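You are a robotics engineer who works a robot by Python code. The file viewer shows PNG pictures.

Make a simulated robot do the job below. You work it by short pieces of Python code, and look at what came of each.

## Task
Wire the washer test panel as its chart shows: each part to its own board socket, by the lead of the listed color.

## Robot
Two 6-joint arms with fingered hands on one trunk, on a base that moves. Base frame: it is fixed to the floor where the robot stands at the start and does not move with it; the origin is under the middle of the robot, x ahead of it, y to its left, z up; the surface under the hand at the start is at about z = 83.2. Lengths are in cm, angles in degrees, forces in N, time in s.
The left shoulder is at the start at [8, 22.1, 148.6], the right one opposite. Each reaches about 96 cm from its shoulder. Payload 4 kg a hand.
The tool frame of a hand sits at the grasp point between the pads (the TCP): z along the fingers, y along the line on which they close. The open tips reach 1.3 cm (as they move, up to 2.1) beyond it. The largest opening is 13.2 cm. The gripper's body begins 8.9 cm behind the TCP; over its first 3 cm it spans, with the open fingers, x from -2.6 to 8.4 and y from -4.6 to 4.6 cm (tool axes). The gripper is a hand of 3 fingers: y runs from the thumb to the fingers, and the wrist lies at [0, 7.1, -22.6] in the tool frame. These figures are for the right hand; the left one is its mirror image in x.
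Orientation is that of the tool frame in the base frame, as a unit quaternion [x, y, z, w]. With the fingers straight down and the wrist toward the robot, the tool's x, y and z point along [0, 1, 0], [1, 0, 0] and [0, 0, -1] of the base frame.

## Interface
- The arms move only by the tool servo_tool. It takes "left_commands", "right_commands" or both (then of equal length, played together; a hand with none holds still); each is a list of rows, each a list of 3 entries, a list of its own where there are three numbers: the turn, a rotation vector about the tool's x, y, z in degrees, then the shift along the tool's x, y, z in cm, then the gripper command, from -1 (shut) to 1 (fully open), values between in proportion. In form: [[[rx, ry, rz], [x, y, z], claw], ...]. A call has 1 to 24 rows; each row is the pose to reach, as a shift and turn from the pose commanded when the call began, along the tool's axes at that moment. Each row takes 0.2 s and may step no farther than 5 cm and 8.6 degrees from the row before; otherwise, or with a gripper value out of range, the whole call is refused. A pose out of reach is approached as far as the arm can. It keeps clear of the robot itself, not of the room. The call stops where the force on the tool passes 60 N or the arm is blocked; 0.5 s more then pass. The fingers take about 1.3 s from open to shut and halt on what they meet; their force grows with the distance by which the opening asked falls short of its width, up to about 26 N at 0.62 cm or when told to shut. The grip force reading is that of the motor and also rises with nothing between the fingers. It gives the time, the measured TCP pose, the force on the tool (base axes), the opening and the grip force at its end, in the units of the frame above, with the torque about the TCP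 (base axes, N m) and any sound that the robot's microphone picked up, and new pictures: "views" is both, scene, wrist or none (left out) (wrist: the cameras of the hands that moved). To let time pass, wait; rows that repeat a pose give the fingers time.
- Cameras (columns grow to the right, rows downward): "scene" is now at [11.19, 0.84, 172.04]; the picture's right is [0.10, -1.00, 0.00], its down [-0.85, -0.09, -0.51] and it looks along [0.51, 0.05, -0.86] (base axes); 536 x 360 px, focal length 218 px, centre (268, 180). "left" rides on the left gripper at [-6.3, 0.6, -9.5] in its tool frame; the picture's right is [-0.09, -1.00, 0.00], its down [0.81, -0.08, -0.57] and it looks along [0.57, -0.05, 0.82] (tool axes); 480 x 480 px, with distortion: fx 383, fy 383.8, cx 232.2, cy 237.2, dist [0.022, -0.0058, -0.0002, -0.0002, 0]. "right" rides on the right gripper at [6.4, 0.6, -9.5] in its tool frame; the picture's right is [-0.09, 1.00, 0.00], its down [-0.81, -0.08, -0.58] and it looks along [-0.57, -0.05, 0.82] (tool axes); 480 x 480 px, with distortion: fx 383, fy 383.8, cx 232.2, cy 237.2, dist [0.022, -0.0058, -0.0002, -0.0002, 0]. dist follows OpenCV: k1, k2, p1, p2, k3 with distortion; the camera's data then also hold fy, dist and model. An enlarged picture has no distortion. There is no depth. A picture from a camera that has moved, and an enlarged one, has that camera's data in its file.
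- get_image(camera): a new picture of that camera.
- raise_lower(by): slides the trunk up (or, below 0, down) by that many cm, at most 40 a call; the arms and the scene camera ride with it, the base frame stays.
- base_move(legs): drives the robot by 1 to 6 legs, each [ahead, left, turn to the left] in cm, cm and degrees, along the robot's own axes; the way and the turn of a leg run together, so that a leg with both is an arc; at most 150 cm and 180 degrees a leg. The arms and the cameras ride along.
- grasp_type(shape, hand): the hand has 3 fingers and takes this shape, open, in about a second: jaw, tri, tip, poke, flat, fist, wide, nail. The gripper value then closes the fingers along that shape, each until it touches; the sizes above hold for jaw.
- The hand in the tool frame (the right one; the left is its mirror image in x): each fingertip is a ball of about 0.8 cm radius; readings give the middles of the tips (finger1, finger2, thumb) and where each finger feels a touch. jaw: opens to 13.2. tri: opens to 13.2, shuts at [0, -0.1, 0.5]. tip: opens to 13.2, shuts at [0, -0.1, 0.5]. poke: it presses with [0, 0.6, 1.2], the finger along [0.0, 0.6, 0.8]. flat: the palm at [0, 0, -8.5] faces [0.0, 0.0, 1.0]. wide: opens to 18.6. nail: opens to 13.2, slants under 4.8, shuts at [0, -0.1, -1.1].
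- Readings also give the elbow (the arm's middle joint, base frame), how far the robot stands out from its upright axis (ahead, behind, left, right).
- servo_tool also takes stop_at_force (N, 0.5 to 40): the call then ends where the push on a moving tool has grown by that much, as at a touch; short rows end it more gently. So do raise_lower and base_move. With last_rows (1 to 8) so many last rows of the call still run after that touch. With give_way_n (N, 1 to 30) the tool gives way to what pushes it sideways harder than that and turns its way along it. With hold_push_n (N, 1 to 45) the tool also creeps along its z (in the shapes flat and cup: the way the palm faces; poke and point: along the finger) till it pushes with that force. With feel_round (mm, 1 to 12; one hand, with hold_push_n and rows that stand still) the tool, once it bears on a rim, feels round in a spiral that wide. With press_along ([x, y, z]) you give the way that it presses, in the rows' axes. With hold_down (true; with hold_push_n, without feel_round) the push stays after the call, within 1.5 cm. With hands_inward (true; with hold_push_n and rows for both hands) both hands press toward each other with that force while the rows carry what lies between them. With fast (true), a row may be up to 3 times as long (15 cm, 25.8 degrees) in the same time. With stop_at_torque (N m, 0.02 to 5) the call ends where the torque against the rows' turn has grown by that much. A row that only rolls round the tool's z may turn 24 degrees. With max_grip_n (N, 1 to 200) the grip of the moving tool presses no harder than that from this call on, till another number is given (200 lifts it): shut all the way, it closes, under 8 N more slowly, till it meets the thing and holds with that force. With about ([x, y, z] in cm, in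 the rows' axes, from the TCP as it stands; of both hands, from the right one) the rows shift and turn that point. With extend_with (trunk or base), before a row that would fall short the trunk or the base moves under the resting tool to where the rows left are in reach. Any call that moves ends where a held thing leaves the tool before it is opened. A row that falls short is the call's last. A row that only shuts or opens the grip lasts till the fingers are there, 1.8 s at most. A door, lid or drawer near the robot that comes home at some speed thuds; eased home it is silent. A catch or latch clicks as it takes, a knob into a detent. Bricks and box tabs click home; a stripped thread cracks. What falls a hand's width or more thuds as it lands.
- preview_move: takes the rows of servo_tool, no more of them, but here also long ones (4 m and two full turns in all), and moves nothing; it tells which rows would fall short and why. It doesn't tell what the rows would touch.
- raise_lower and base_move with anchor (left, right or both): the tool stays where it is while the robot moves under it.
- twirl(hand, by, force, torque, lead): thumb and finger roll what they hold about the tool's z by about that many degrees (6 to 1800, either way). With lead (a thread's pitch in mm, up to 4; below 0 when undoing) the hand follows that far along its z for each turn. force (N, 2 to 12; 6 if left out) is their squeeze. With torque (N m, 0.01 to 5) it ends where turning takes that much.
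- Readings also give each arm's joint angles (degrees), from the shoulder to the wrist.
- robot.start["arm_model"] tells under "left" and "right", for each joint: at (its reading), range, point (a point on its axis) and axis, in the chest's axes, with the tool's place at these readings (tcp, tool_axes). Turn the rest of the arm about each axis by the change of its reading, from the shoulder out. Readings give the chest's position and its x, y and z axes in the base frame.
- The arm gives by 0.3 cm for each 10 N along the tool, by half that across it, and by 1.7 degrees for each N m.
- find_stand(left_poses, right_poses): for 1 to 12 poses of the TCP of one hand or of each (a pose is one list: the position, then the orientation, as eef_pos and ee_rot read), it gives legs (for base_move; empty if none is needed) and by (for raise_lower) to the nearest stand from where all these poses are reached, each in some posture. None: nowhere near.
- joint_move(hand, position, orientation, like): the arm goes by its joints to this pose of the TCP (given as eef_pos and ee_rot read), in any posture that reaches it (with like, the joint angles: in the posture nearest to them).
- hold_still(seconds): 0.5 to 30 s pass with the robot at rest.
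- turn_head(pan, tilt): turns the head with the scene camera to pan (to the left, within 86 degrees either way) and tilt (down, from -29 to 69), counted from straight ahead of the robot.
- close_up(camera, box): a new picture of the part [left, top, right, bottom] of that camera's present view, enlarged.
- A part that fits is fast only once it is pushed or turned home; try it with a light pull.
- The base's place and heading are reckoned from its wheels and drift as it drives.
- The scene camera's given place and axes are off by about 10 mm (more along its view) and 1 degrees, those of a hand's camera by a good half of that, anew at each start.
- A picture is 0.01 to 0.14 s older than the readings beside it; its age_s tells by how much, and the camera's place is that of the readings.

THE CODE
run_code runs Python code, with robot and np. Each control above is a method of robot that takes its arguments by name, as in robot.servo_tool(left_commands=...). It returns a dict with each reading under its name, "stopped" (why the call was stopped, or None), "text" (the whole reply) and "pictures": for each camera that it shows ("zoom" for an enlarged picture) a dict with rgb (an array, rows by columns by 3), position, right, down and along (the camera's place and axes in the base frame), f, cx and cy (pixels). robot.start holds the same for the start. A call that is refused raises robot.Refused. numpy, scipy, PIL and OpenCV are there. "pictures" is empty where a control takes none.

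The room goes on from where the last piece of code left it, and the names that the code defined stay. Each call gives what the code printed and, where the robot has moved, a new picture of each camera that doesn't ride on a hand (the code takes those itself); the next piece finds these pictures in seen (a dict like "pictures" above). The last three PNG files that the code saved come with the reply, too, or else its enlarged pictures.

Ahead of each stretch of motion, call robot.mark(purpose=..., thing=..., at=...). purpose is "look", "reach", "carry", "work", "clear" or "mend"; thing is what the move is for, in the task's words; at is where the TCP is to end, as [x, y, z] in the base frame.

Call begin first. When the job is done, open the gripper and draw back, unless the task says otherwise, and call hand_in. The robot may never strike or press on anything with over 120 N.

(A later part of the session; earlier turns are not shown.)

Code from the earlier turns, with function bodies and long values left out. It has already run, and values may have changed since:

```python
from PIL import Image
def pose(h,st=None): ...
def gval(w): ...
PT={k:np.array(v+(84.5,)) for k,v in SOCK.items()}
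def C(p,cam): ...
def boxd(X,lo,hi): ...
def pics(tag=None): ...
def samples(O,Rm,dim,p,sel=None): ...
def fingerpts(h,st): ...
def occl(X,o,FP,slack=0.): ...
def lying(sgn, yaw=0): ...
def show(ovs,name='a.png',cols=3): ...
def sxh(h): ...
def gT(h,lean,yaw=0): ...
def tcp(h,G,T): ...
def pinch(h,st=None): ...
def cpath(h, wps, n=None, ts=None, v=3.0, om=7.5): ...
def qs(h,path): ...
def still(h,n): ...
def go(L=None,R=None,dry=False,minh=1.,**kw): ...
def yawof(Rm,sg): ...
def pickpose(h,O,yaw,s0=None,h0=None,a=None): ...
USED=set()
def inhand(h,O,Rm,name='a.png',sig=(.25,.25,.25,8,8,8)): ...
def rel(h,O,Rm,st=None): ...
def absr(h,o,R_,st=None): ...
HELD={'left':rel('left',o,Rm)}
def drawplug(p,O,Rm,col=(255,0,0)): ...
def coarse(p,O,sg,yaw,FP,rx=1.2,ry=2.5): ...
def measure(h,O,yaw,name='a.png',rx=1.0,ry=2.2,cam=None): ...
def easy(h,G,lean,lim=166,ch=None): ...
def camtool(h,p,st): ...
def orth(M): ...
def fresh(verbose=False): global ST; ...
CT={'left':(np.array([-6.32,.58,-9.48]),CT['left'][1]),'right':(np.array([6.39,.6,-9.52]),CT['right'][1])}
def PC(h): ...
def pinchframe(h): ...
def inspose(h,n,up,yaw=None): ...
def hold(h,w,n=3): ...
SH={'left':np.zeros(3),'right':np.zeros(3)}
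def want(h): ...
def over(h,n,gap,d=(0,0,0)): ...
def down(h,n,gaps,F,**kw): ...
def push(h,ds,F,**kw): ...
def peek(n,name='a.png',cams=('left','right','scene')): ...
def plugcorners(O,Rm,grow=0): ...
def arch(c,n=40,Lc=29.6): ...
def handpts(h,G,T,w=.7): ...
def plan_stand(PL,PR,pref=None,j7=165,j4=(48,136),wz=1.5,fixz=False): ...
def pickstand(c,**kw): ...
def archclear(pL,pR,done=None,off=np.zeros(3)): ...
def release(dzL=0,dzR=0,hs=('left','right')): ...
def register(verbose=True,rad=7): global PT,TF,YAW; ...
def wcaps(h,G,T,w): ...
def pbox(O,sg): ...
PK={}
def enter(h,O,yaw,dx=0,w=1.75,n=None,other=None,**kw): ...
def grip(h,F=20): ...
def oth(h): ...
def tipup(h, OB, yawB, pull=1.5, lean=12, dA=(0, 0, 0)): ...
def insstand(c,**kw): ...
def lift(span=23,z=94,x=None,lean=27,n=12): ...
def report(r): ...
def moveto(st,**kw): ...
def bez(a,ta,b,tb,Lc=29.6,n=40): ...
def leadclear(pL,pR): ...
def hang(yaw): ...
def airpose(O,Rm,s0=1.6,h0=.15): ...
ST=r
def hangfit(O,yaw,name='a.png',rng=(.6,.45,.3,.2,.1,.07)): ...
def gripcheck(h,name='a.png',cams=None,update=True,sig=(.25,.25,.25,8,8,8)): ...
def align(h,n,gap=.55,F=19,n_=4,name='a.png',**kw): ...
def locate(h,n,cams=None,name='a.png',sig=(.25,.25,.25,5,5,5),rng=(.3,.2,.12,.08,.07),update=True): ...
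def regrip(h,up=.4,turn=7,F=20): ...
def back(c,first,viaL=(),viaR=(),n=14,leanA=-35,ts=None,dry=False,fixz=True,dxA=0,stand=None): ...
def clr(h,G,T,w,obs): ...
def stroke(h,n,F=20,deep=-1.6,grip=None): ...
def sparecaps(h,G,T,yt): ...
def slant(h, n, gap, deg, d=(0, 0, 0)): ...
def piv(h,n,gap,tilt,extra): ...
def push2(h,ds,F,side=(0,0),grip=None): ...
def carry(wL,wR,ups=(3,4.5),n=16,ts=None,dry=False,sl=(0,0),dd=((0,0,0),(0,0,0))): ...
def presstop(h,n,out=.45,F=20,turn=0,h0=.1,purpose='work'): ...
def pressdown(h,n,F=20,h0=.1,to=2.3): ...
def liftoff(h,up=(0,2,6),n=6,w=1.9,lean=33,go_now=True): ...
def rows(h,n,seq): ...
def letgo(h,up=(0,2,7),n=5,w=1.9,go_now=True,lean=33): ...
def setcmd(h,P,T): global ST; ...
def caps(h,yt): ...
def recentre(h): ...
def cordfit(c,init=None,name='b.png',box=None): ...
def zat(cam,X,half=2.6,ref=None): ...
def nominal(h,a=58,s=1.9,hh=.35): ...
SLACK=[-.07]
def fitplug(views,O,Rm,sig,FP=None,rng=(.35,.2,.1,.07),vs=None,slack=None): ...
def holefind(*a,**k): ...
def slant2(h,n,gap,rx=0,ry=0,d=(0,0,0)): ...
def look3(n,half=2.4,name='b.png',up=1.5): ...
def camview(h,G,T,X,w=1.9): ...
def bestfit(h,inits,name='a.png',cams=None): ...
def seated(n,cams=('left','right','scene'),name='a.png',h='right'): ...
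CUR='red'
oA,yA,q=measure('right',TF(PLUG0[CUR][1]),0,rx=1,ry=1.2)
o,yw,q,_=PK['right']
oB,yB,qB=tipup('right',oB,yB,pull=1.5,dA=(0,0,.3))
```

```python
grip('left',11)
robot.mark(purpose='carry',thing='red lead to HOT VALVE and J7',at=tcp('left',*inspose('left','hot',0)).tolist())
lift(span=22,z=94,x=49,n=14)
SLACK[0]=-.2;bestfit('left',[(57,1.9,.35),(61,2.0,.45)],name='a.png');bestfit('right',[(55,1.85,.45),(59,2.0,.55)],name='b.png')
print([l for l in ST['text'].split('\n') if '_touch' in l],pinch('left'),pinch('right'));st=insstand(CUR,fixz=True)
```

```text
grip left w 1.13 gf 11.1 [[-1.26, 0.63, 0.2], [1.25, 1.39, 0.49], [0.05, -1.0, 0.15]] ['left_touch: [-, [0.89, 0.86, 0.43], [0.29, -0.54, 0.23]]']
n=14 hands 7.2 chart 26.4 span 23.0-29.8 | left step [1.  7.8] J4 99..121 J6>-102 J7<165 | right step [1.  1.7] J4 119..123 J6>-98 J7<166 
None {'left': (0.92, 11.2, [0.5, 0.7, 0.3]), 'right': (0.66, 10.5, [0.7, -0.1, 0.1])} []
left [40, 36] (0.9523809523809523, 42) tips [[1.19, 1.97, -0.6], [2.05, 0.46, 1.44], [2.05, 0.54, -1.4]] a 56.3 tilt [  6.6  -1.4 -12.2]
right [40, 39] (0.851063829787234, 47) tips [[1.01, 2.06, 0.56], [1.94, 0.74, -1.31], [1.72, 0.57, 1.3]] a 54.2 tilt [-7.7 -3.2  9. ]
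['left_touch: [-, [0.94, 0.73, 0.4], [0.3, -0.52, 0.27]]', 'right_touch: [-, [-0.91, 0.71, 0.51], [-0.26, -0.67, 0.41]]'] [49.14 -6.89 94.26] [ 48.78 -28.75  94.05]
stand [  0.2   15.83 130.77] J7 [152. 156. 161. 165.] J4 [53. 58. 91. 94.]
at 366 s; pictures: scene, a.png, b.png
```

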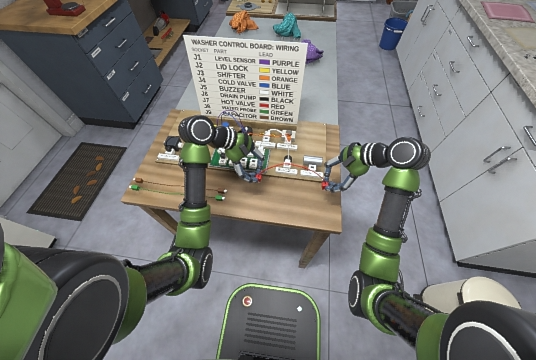

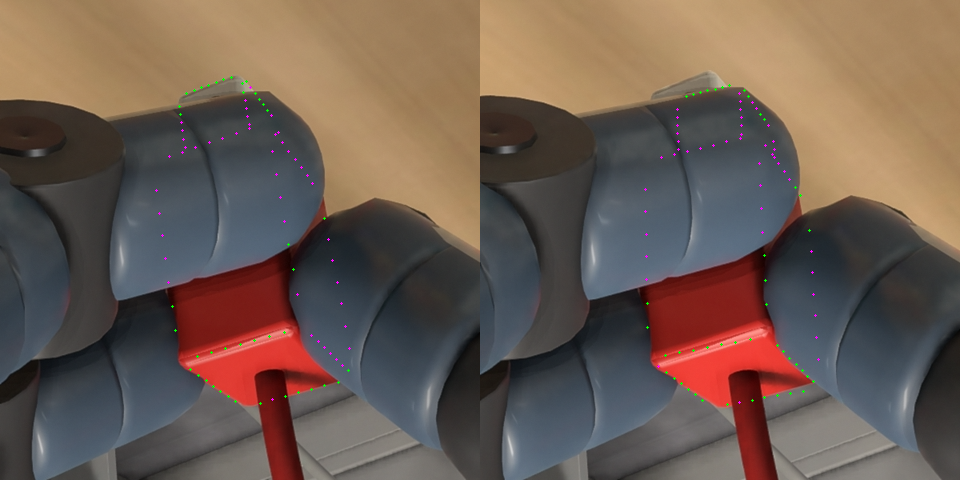

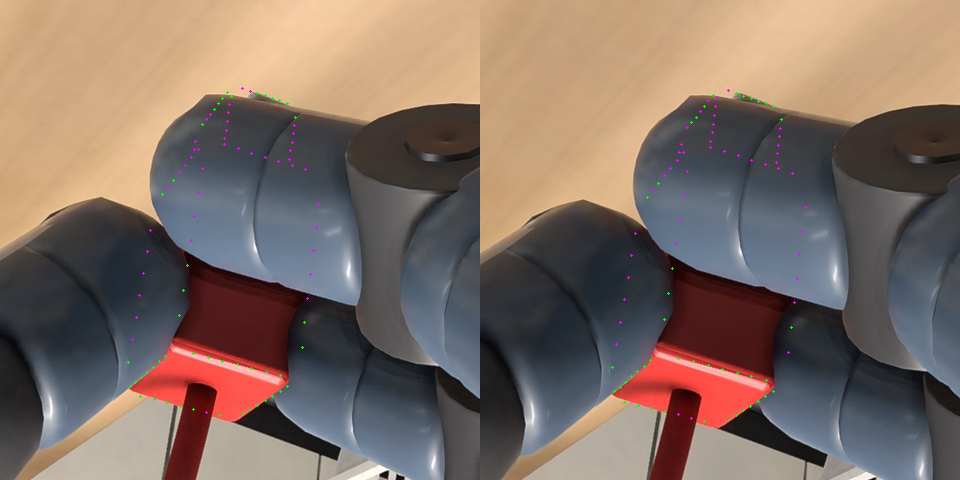

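```python
pL=cpath('left',[(pinch('left')+[0,0,3],pose('left')[1],.2)],n=2);pR=cpath('right',[(pinch('right')+[0,1,1.5],pose('right')[1],.2)],n=2)
r=go(pL,pR,quiet=True,max_grip_n=7);fresh();report(r)
st=np.array([2.8,14.8,130.77]);moveto(st);register(rad=10);report(ST);print(pinch('left'),pinch('right'))
bestfit('left',[(57,1.9,.35),(59,2.0,.45)],name='a.png');bestfit('right',[(55,1.85,.45),(57,1.9,.65)],name='b.png')
cw=dict(wL=[(58,23.5,102.5),(68.5,22.5,102.5)],wR=[(54.5,3,99),(59.5,3.8,99)],ups=(3,5),n=19,ts=[.27,.58,1],sl=(2,3))
try: carry(dry=True,**cw)
except Exception as e: print(e)
```

```text
None {'left': (0.75, 7.0, [-0.2, -0.1, 0.6]), 'right': (0.65, 7.6, [0.0, 0.2, -0.1])} []
base [2.9, 14.26, -0.6] None
register [-0.33 -2.51 -1.88] ['J9', 'hot'] res 0.011 0.17
None {'left': (0.78, 6.7, [-0.2, 0.2, 1.0]), 'right': (0.64, 6.8, [-0.2, -0.4, -0.2])} []
[50.9  23.23 97.03] [50.73  2.51 95.56]
left [39, 36] (0.75, 52) tips [[1.05, 2.11, -0.34], [2.15, 0.62, 1.21], [1.95, 0.47, -1.42]] a 55.8 tilt [  6.   -3.7 -13.3]
right [48, 47] (0.8421052631578947, 57) tips [[0.89, 2.09, 0.4], [1.93, 0.65, -1.37], [1.76, 0.37, 1.4]] a 54.3 tilt [-7.8 -2.5 10.1]
arches [('left', (np.float64(5.7), 'black', 6)), ('right', (np.float64(-1.4), 'white', 18))]
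lead 10bl 9bl 8bl 7bl 6bl 5bl 5bl 5bl 5bl 6ye 7ye 7bl 7bl 6bl 6bl 5bl 5bl 4ye 3ye
n=19 hands 17.3 chart 3.3 span 21.8-22.0 | left step [2.4 3.6] J4 66..116 J6>-106 J7<169 | right step [1.3 3.1] J4 101..118 J6>-104 J7<170
at 370 s; pictures: scene, a.png, b.png
```

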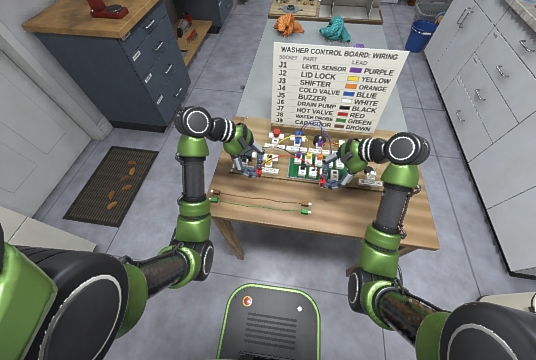

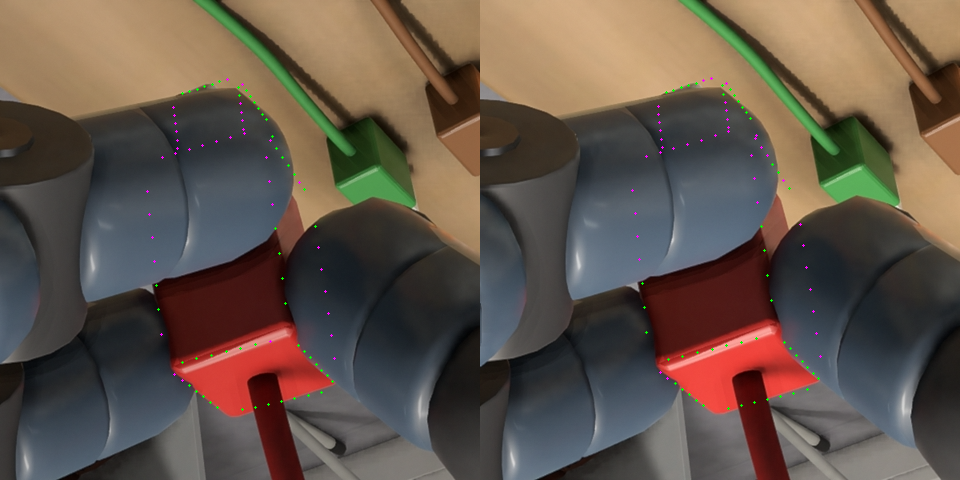

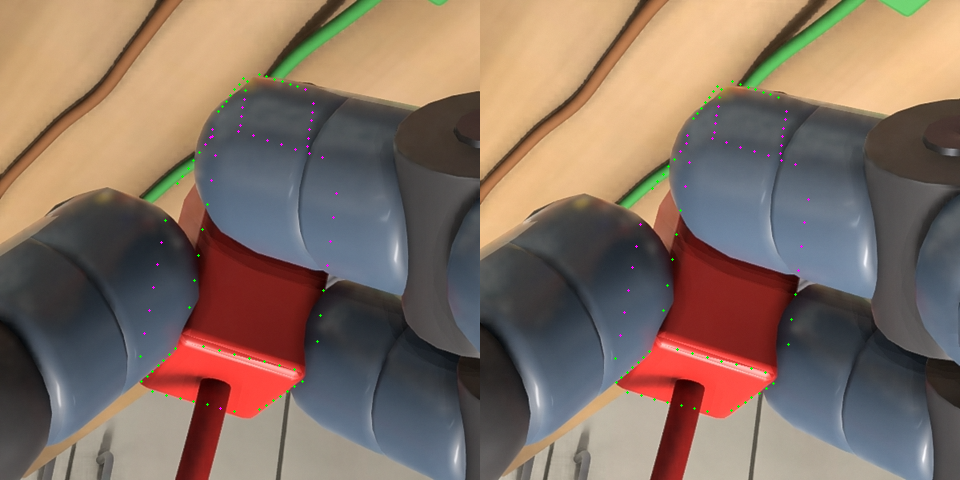

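```python
cw['sl']=(0,6);carry(**cw)
o,R_,q=locate('left','hot',rng=(.3,.2,.12,.08,.07))
a,b=pics(); show([np.asarray(a['rgb']).astype('uint8'),np.asarray(b['rgb']).astype('uint8')],'c.png')
```

```text
arches [('left', (np.float64(5.6), 'black', 6)), ('right', (np.float64(-1.3), 'white', 18))]
lead 10bl 9bl 8bl 7bl 6bl 5bl 5bl 5bl 5bl 6ye 7ye 7bl 7bl 6bl 6bl 5bl 5bl 4ye 3ye
n=19 hands 17.1 chart 3.2 span 21.8-22.0 | left step [2.4 3.8] J4 65..116 J6>-106 J7<169 | right step [1.3 3.1] J4 102..119 J6>-105 J7<170 
None {'left': (0.75, 7.1, [0.2, 0.2, -0.8]), 'right': (0.6, 6.9, [-0.7, 0.0, 0.8])} []
left:hot [-0.42 -0.15  0.15] 0.94 right: no hole scene:hot [-0.02 -0.    0.01] 0.85
left hot tip - hole [ 0.37 -0.06  2.42] tilt [-0.2  2.6  0.2] vs expected [0.11 0.34 0.09] [  0.89 127.  ] voff [ 0.01  0.   -0.   -0.   -0.01  0.  ]
at 376 s; pictures: scene, a.png, c.png
```

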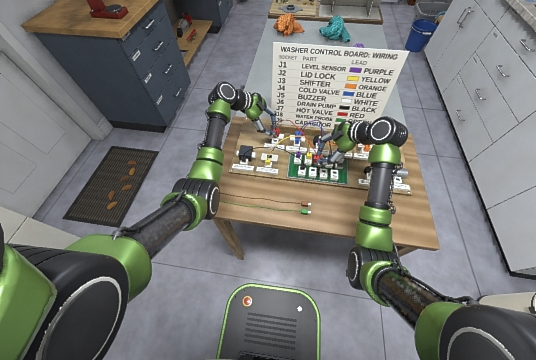

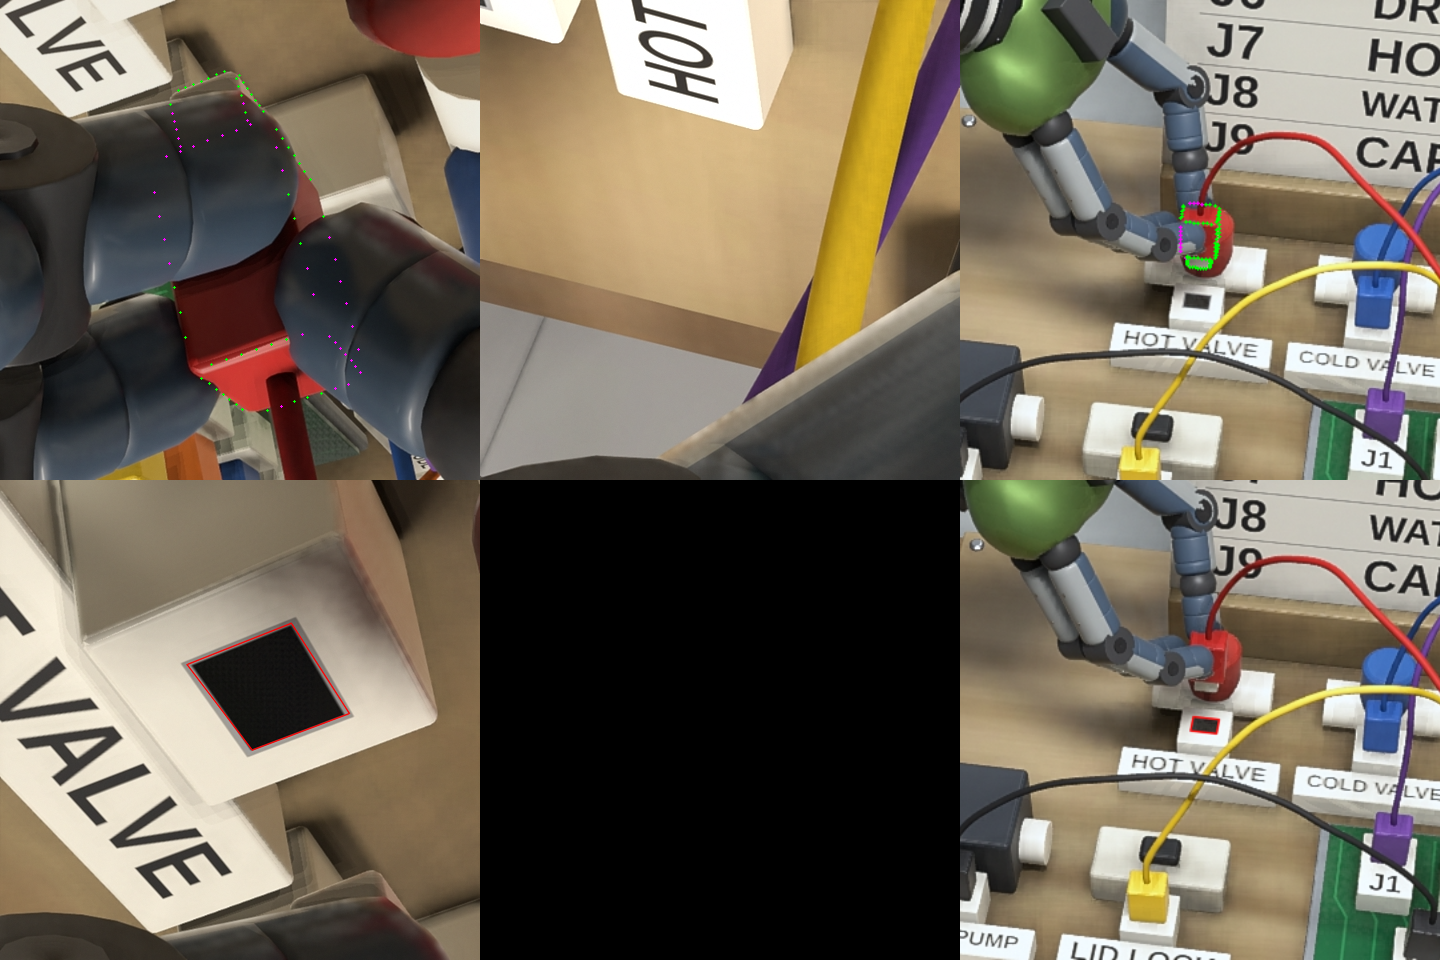

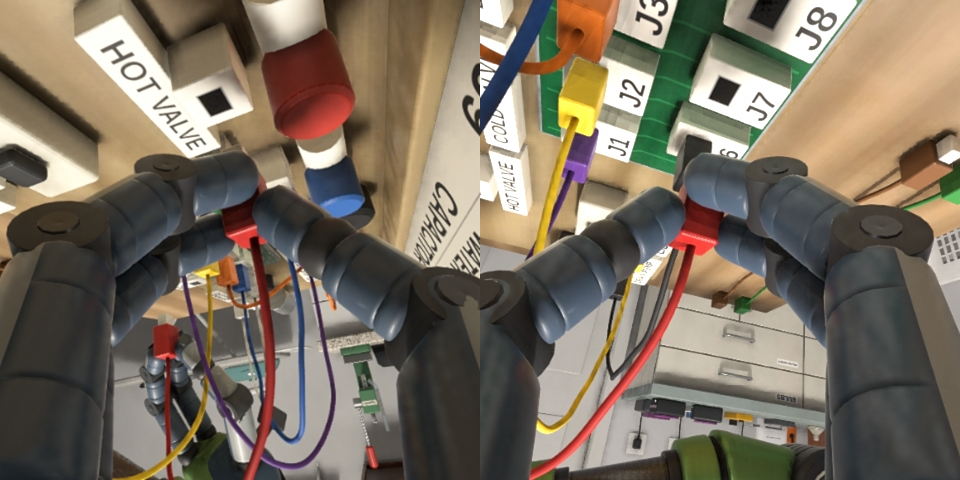

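```python
def tips(h):
    O,Rm=absr(h,*HELD[h]);P,T=pose(h);print('tips',[(Rm.T@(P+T@np.array(t)-O)).round(2).tolist() for t in ST[h+'_fingertips']],'a',round(np.degrees(np.arcsin(-(Rm[:,0]@T[:,2]))),1),'axis',(T@pinchframe(h))[:,1])
tips('left');h='left';n='hot';TRUST={'scene'}
o,R_,q=align('left','hot',gap=.55,F=11,rng=(.3,.2,.12,.08,.07));tips('left');TRUST=set()
```

```text
tips [[0.92, 1.8, -0.13], [1.94, 0.2, 1.33], [1.95, 0.43, -1.03]] a 55.1 axis [-1.    0.03  0.  ]
None {'left': (0.49, 11.0, [0.3, 0.1, 0.5]), 'right': (0.6, 6.6, [0.6, -0.4, 0.2])} []
left:hot [-0.42 -0.12  0.1 ] 0.84 right: no hole scene: no hole
left hot tip - hole [-0.05 -0.1   0.35] tilt [-4.1 -2.   2.1] vs expected [ 0.04 -0.03 -0.01] [  0.75 118.  ] voff [ 0.01  0.   -0.    0.   -0.01  0.01]
tips [[1.15, 1.73, -0.37], [1.99, 0.16, 1.45], [1.93, 0.26, -0.96]] a 58.9 axis [-1.    0.03 -0.04]
at 377 s; pictures: scene, a.png
```

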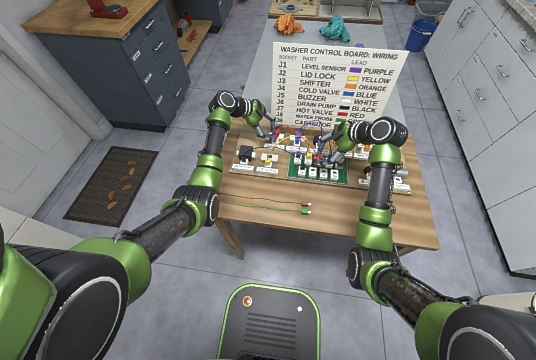

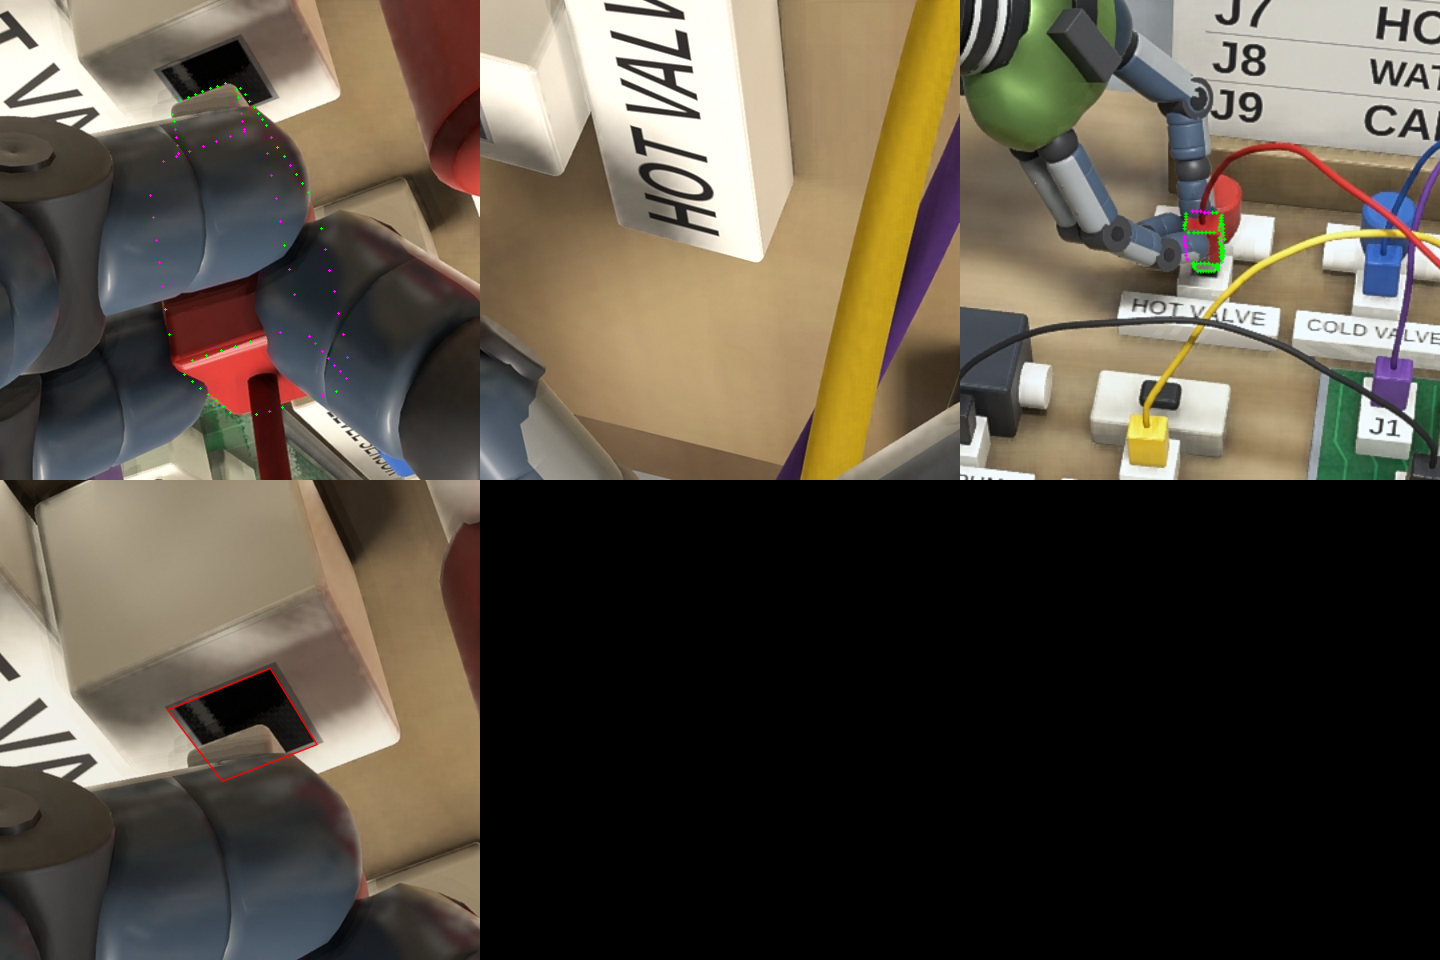

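```python
robot.mark(purpose='work',thing='red plug into HOT VALVE',at=tcp(h,*over(h,n,-.9)).tolist())
p=[(tcp(h,*over(h,n,g)),over(h,n,g)[1],gval(.2)) for g in(.3,.15,-.05,-.3,-.55,-.8,-1.05,-1.3)]
r=go(L=p,quiet=True,stop_at_force=13);fresh();report(r);print([l for l in ST['text'].split('\n') if l.startswith('left_touch')],r['left_fingertips'],r['left_ft_torque'])
O,Rm=absr(h,*HELD[h]);print('tip by the hand',O+SH[h]-.9*Rm[:,0]-PT[n],pinch(h)+SH[h]-PT[n])
HELD[h]=rel(h,PT[n]-SH[h]+[0,0,.45],want(h));TRUST={'scene'};o,R_,q=locate(h,n,cams=('left','scene'),rng=(.3,.2,.12,.08,.07),sig=(.2,.2,.2,5,5,5));tips(h);TRUST=set()
look3(n)
```

```text
n=8 hands 18.2 chart 2.4 span 21.9-22.3 | left step [0.2 5. ] J4 61..63 J6>-69 J7<155 
None {'left': (0.56, 11.2, [-0.8, 1.4, 11.0]), 'right': (0.6, 6.9, [0.3, -0.3, -0.1])} []
['left_touch: [-, [0.9, 0.67, 0.44], [0.21, -0.71, 0.39]]'] [[-1.2, 0.31, 0.19], [1.12, 0.93, 0.39], [-0.02, -0.91, 0.26]] [-0.05, 0.01, -0.02]
tip by the hand [ 0.06  0.04 -0.67] [-0.17  0.27  2.16]
left: no hole scene: no hole
left hot tip - hole [ 0.23 -0.11 -0.43] tilt [-2.1 -4.  -0.6] vs expected [ 0.17 -0.08  0.02] [  0.72 113.  ] voff [ 0.06 -0.02 -0.   -0.  ]
tips [[1.0, 1.81, -0.42], [1.9, 0.27, 1.19], [1.65, 0.34, -0.96]] a 59.8 axis [-1.    0.07 -0.01]
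at 379 s; pictures: scene, a.png, b.png
```

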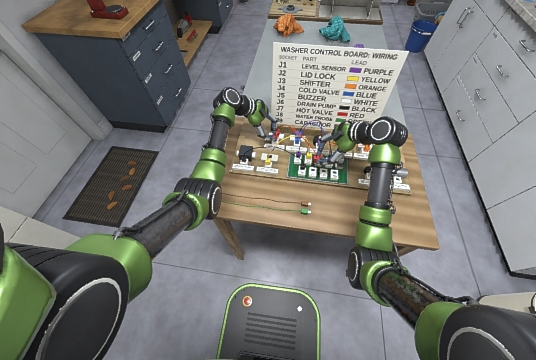

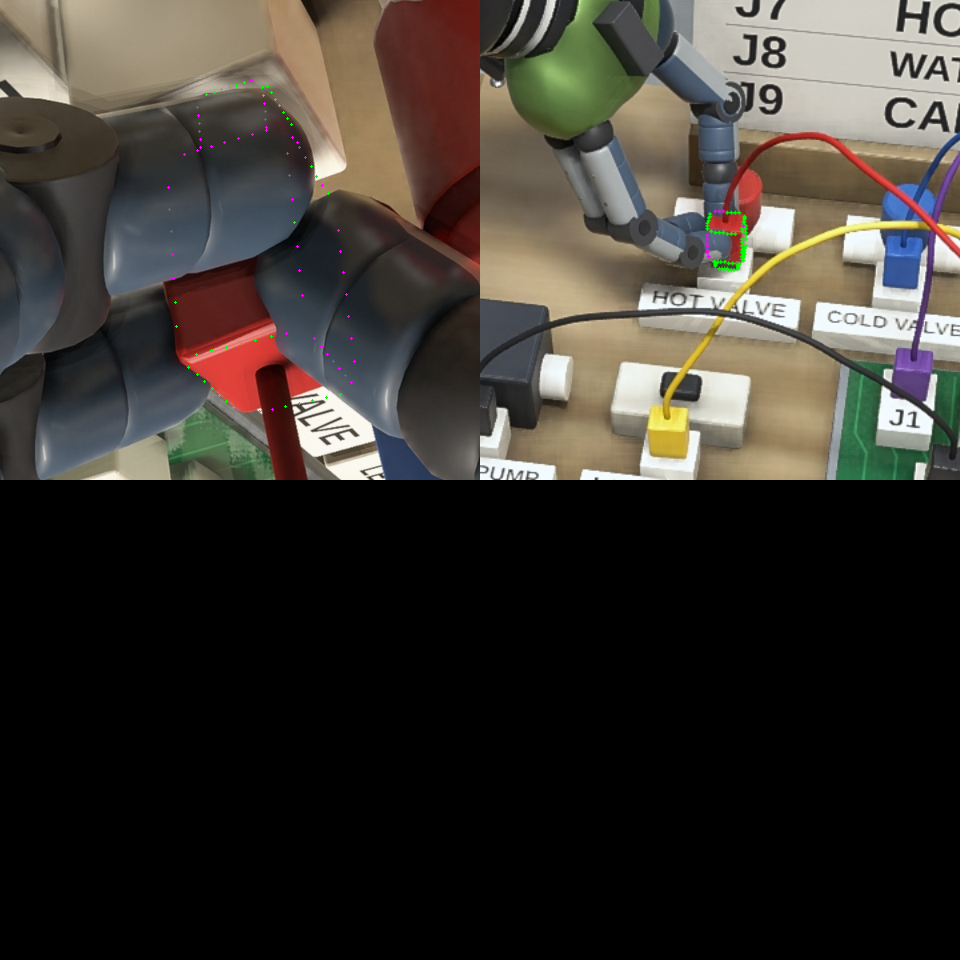

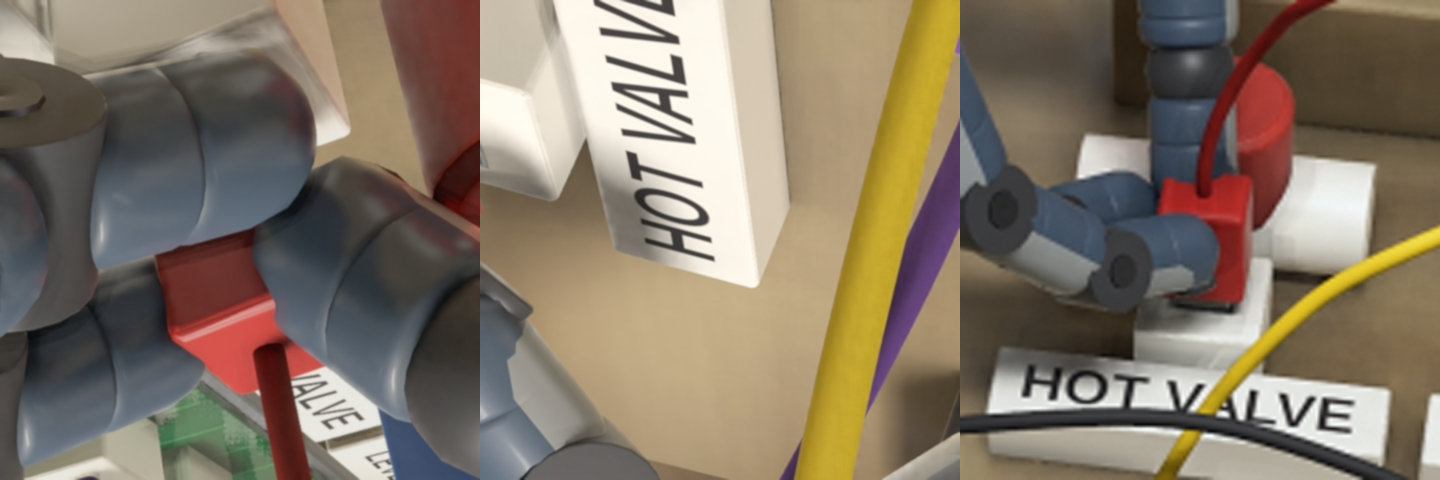

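```python
ok=push2('left',[.2,.4,.6,.8],11,side=(0,-.1),grip=20);print(ok,pinch(h)+SH[h]-PT[n],ST['left_fingertips']);look3(n)
```

```text
None {'left': (0.62, 20.1, [-4.0, 2.6, 18.8]), 'right': (0.6, 7.3, [0.0, -0.6, -0.6])} ['heard: snap']
moved [-0.01  0.01 -0.4 ] ['left_touch: [-, [0.89, 0.73, 0.44], [-0.04, -0.99, 0.55]]']
True [-0.18  0.28  1.75] [[-1.23, -0.06, 0.11], [1.19, 1.14, 0.41], [-0.04, -0.88, 0.16]]
at 381 s; pictures: scene, b.png
```

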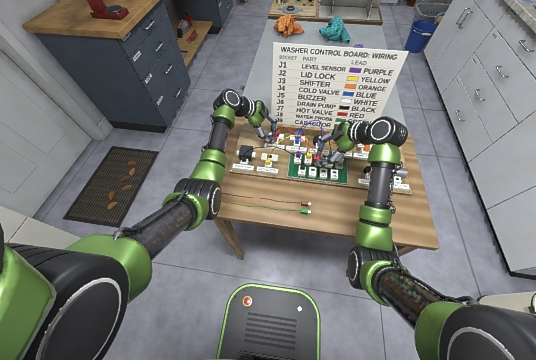

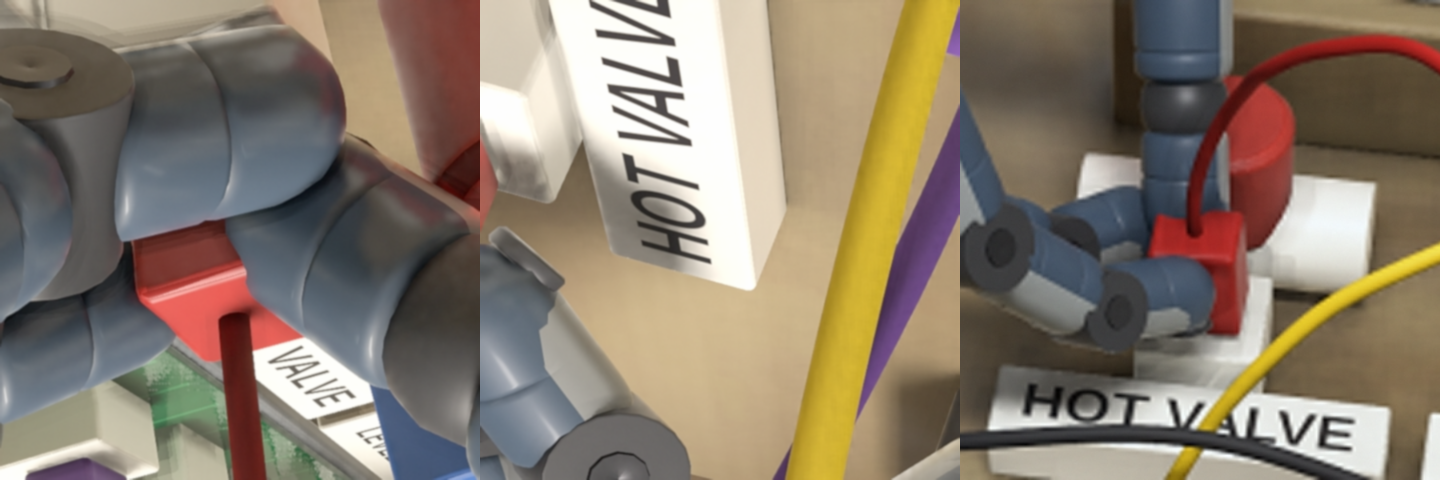

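```python
USED.add('hot');letgo('left',up=(-.5,2.5,8),n=6,lean=30)
look3('hot',half=2.2,up=1)
def plugocc(pos,X):
    t=np.linspace(0,.93,80)[:,None];Y=np.c_[pos+(X-pos)*t,np.zeros(80)]
    return min((round(float(boxd(Y,PT[k]+[-.7,-.9,0],PT[k]+[.7,.9,2.4])),1),k) for k in USED)
X=PT['J7']+[0,0,.6]
for G in((72,25,102),(66,26,103),(60,26,102),(55,26,99),(52,25,97),(50,28,96)):
    for l in(15,28):
        T,y=easy('left',np.array(G,float),l);pos=tcp('left',np.array(G,float),T)+T@CT['left'][0];print(G,l,y,camview('left',np.array(G,float),T,X-SH['left']),plugocc(pos+SH['left'],X))
```

```text
n=10 hands 18.4 chart 2.8 span 22.1-24.0 | left step [1.2 1. ] J4 62..76 J6>-77 J7<166 
None {'left': (1.9, 0.0, [-0.1, -0.8, 0.5]), 'right': (0.6, 7.3, [0.6, -0.6, 0.4])} []
(72, 25, 102) 15 -6 (array([235., 259.]), np.float64(3.3), np.float64(39.9)) (0.8, 'J6')
(72, 25, 102) 28 -8 (array([226., 202.]), np.float64(2.4), np.float64(39.9)) (0.7, 'J6')
(66, 26, 103) 15 -10 (array([306., 235.]), np.float64(-3.0), np.float64(39.4)) (0.6, 'J6')
(66, 26, 103) 28 -14 (array([303., 170.]), np.float64(2.5), np.float64(39.2)) (0.4, 'J6')
(60, 26, 102) 15 -16 (array([390., 209.]), np.float64(3.4), np.float64(37.5)) (0.6, 'J6')
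(60, 26, 102) 28 -20 (array([389., 137.]), np.float64(8.6), np.float64(37.1)) (0.4, 'J6')
(55, 26, 99) 15 -16 (array([463., 208.]), np.float64(6.2), np.float64(35.5)) (0.4, 'J6')
(55, 26, 99) 28 -20 (array([464., 133.]), np.float64(11.4), np.float64(35.1)) (0.1, 'J6')
(52, 25, 97) 15 -16 (array([516., 202.]), np.float64(7.3), np.float64(33.8)) (0.2, 'J6')
(52, 25, 97) 28 -20 (array([520., 125.]), np.float64(12.9), np.float64(33.4)) (0.0, 'J6')
(50, 28, 96) 15 -10 (array([523., 244.]), np.float64(5.1), np.float64(36.7)) (0.2, 'J6')
(50, 28, 96) 28 -14 (array([525., 165.]), np.float64(10.9), np.float64(36.6)) (0.0, 'J6')
at 383 s; pictures: scene, b.png
```

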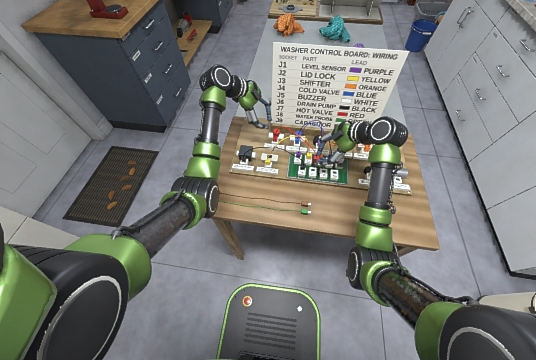

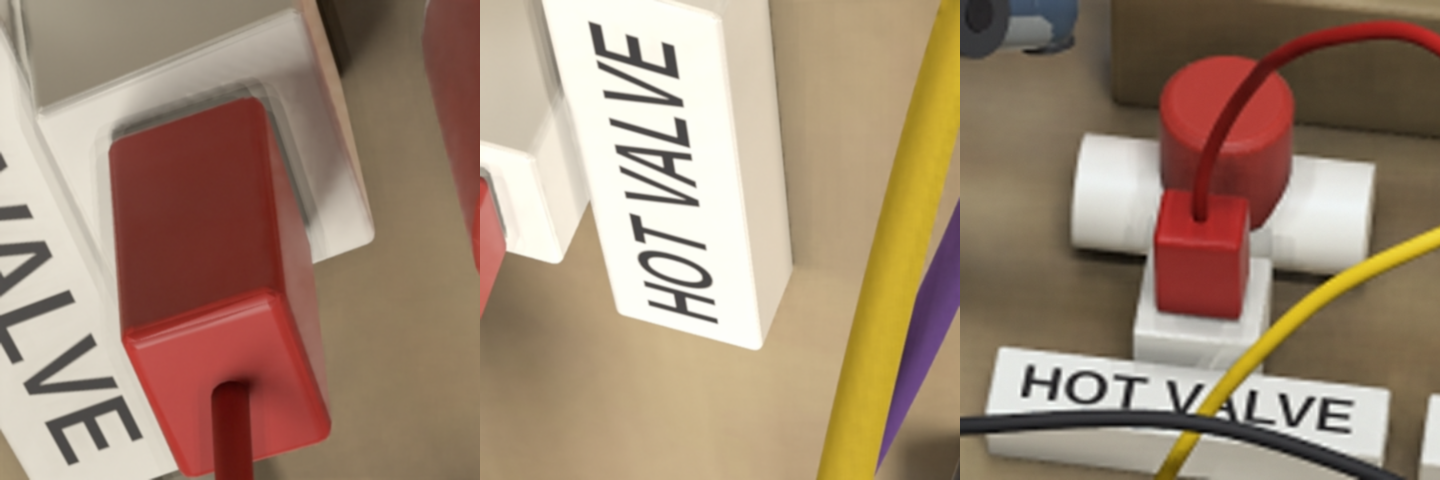

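```python
h='right';n='J7';print(camview('left',pinch('left'),pose('left')[1],PT['J7']+[0,0,.6]-SH['left']))
bestfit('right',[(55,1.85,.45),(58,1.9,.55)],name='b.png')
o,R_,q=locate(h,n,rng=(.3,.2,.12,.08,.07));tips(h)
```

```text
(array([169., 252.]), np.float64(-2.5), np.float64(35.7))
right [43, 42] (0.8431372549019608, 51) tips [[0.9, 2.11, 0.36], [1.94, 0.59, -1.35], [1.75, 0.6, 1.26]] a 53.8 tilt [-7.  -1.7  0.9]
right:J7 [-0.26 -0.16  0.06] 0.93 left: no hole scene:J7 [-0.04 -0.12  0.02] 0.88
right J7 tip - hole [ 0.19 -0.43  4.08] tilt [-7.1  1.3 -1.5] vs expected [-0.1  -0.02 -0.  ] [  0.81 192.  ] voff [-0.01  0.01 -0.11  0.28  0.    0.01]
tips [[0.92, 2.07, 0.48], [1.87, 0.63, -1.34], [1.82, 0.53, 1.29]] a 54.0 axis [-1.    0.03 -0.  ]
at 383 s; pictures: b.png, a.png
```

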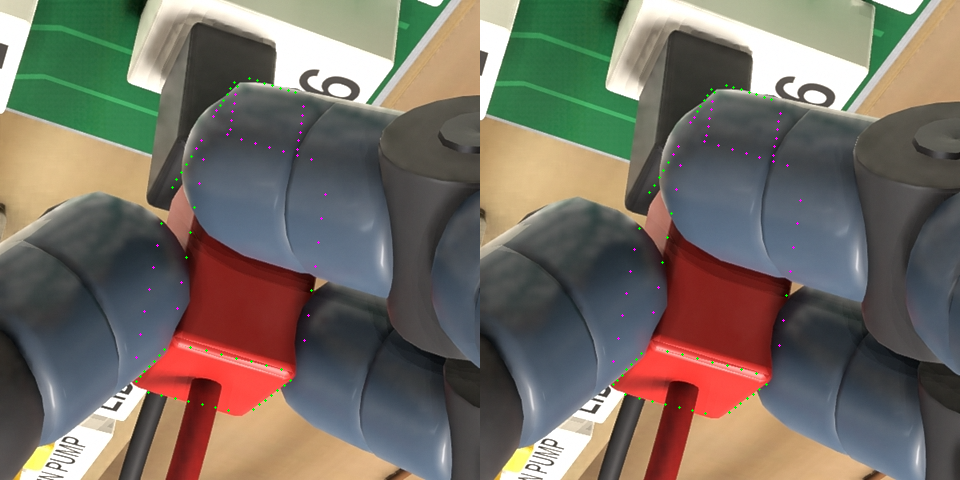

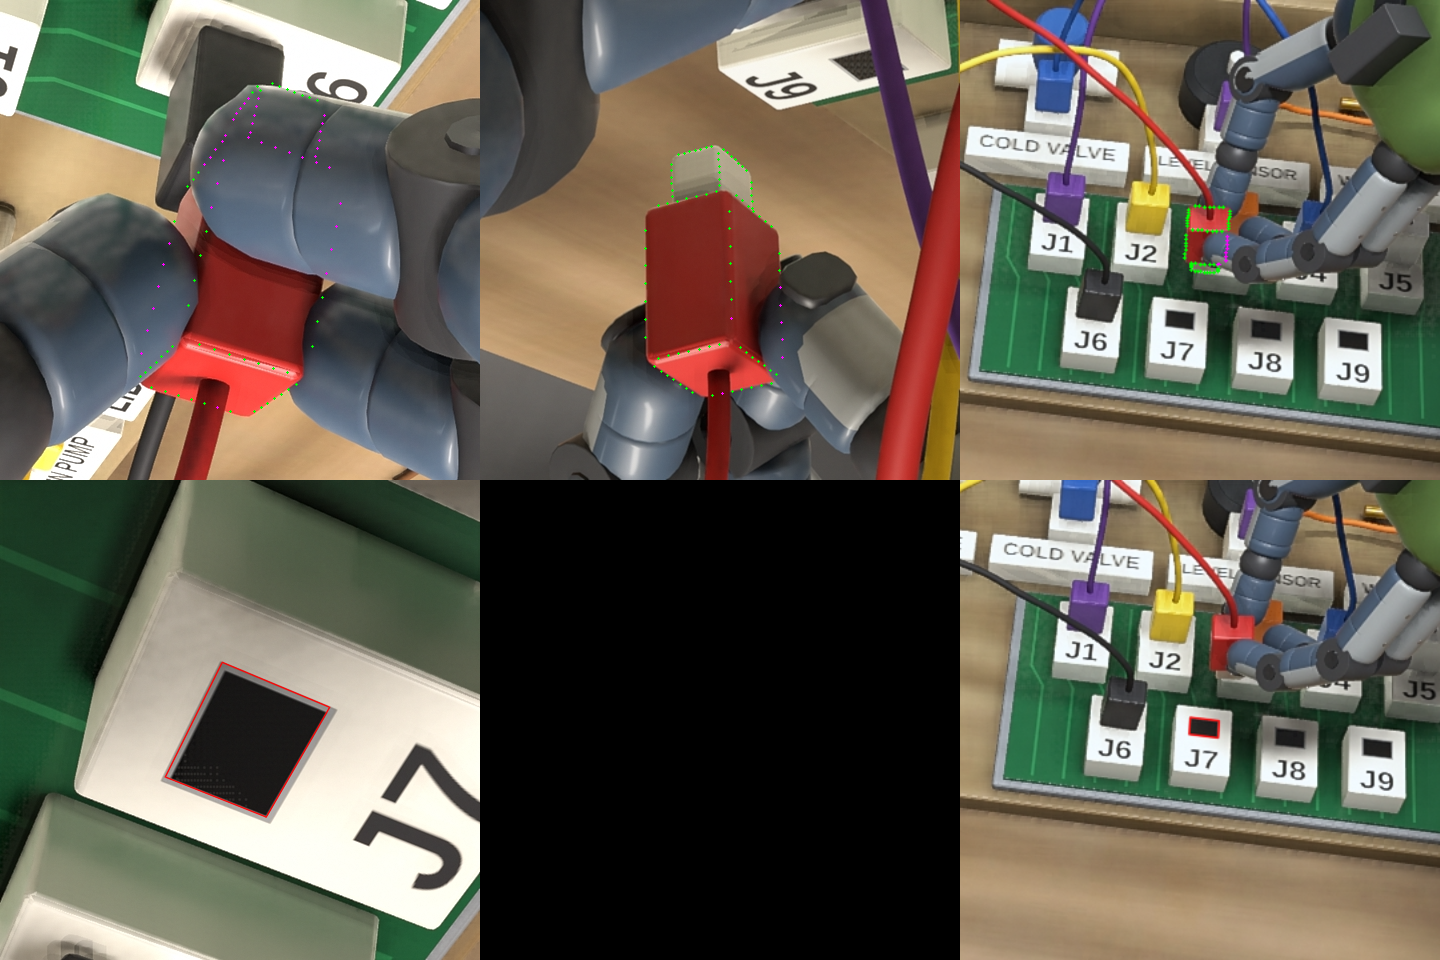

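```python
G,T=over(h,n,.55);e=np.array([71.5,25.5,102.]);Te,_=easy('left',e,26)
robot.mark(purpose='carry',thing='red plug to J7',at=tcp(h,G,T).tolist())
r=go(L=cpath('left',[(e,Te,1.9)],n=5),R=cpath(h,[(G,T,.2)],n=5),max_grip_n=9,quiet=True);fresh();report(r)
TRUST={'scene'};o,R_,q=locate(h,n,rng=(.3,.2,.12,.08,.07));tips(h);TRUST=set()
```

```text
None {'left': (1.9, 0.1, [0.1, -0.4, -0.1]), 'right': (0.6, 8.9, [0.3, 0.5, 0.6])} []
right:J7 [-0.34 -0.13  0.13] 0.80 left: no hole scene:J9 [-0.04 -0.16  0.02] 0.91
right J7 tip - hole [0.04 0.16 0.67] tilt [ 1.6 -2.5 -0.6] vs expected [0.07 0.03 0.02] [  0.66 193.  ] voff [-0.01  0.   -0.21 -0.24  0.    0.01]
tips [[1.09, 2.09, 0.49], [1.92, 0.62, -1.32], [1.76, 0.51, 1.3]] a 55.1 axis [-1.    0.01 -0.03]
at 385 s; pictures: scene, a.png
```

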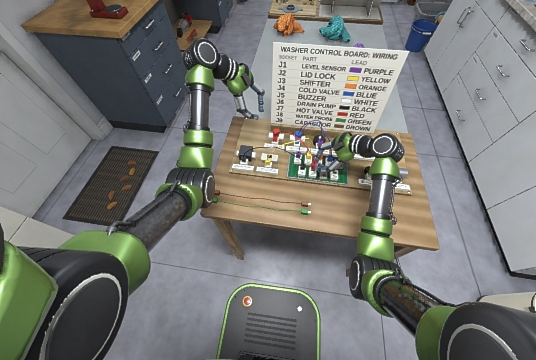

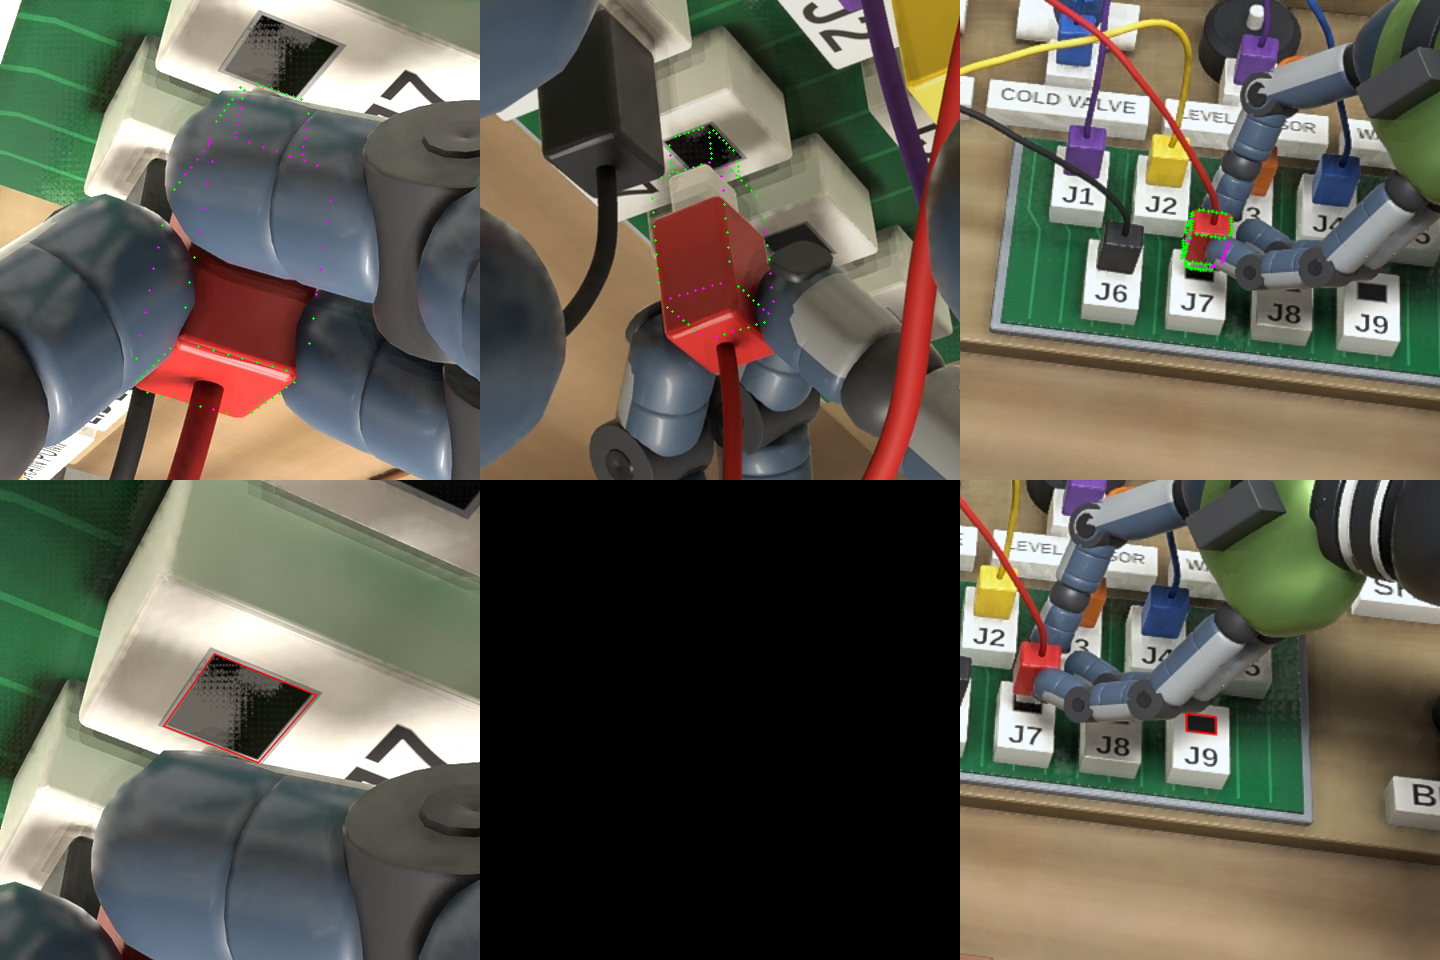

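```python
def reshift(cam,n):
    H_=dict(HELD);HELD.clear()
    try:
        for k in range(2):
            f=holefind(cam,n,None,SH[cam],None)
            if f is None: break
            SH[cam]=f[0]
    finally: HELD.update(H_)
    print(cam,n,None if f is None else (f[0],f[1]));return f
f=reshift('left','J7')
if f is None:
    c_=C(robot.get_image(camera='left')['pictures']['left'],'left');SH['left']=SH['left']-c_['down']*.5;f=reshift('left','J7')
Image.fromarray(f[2]).save('b.png')
TRUST={'scene','left'};o,R_,q=locate(h,n,rng=(.25,.15,.1,.07));tips(h);TRUST=set()
```

```text
left J7 (array([-0.19, -0.07, -0.12]), 0.8079570795393826)
right:J7 [-0.34 -0.13  0.13] 0.81 left:J7 [-0.2  -0.05 -0.13] 0.79 scene:J9 [-0.04 -0.15  0.02] 0.91
right J7 tip - hole [-0.08  0.13  0.7 ] tilt [ 1.2  0.2 -0.1] vs expected [-0.08 -0.02  0.03] [  0.78 194.  ] voff [-0.02 -0.01 -0.01  0.03 -0.01  0.01]
tips [[1.07, 2.07, 0.51], [1.82, 0.59, -1.33], [1.79, 0.51, 1.29]] a 55.1 axis [-1.    0.01 -0.03]
at 385 s; pictures: b.png, a.png
```

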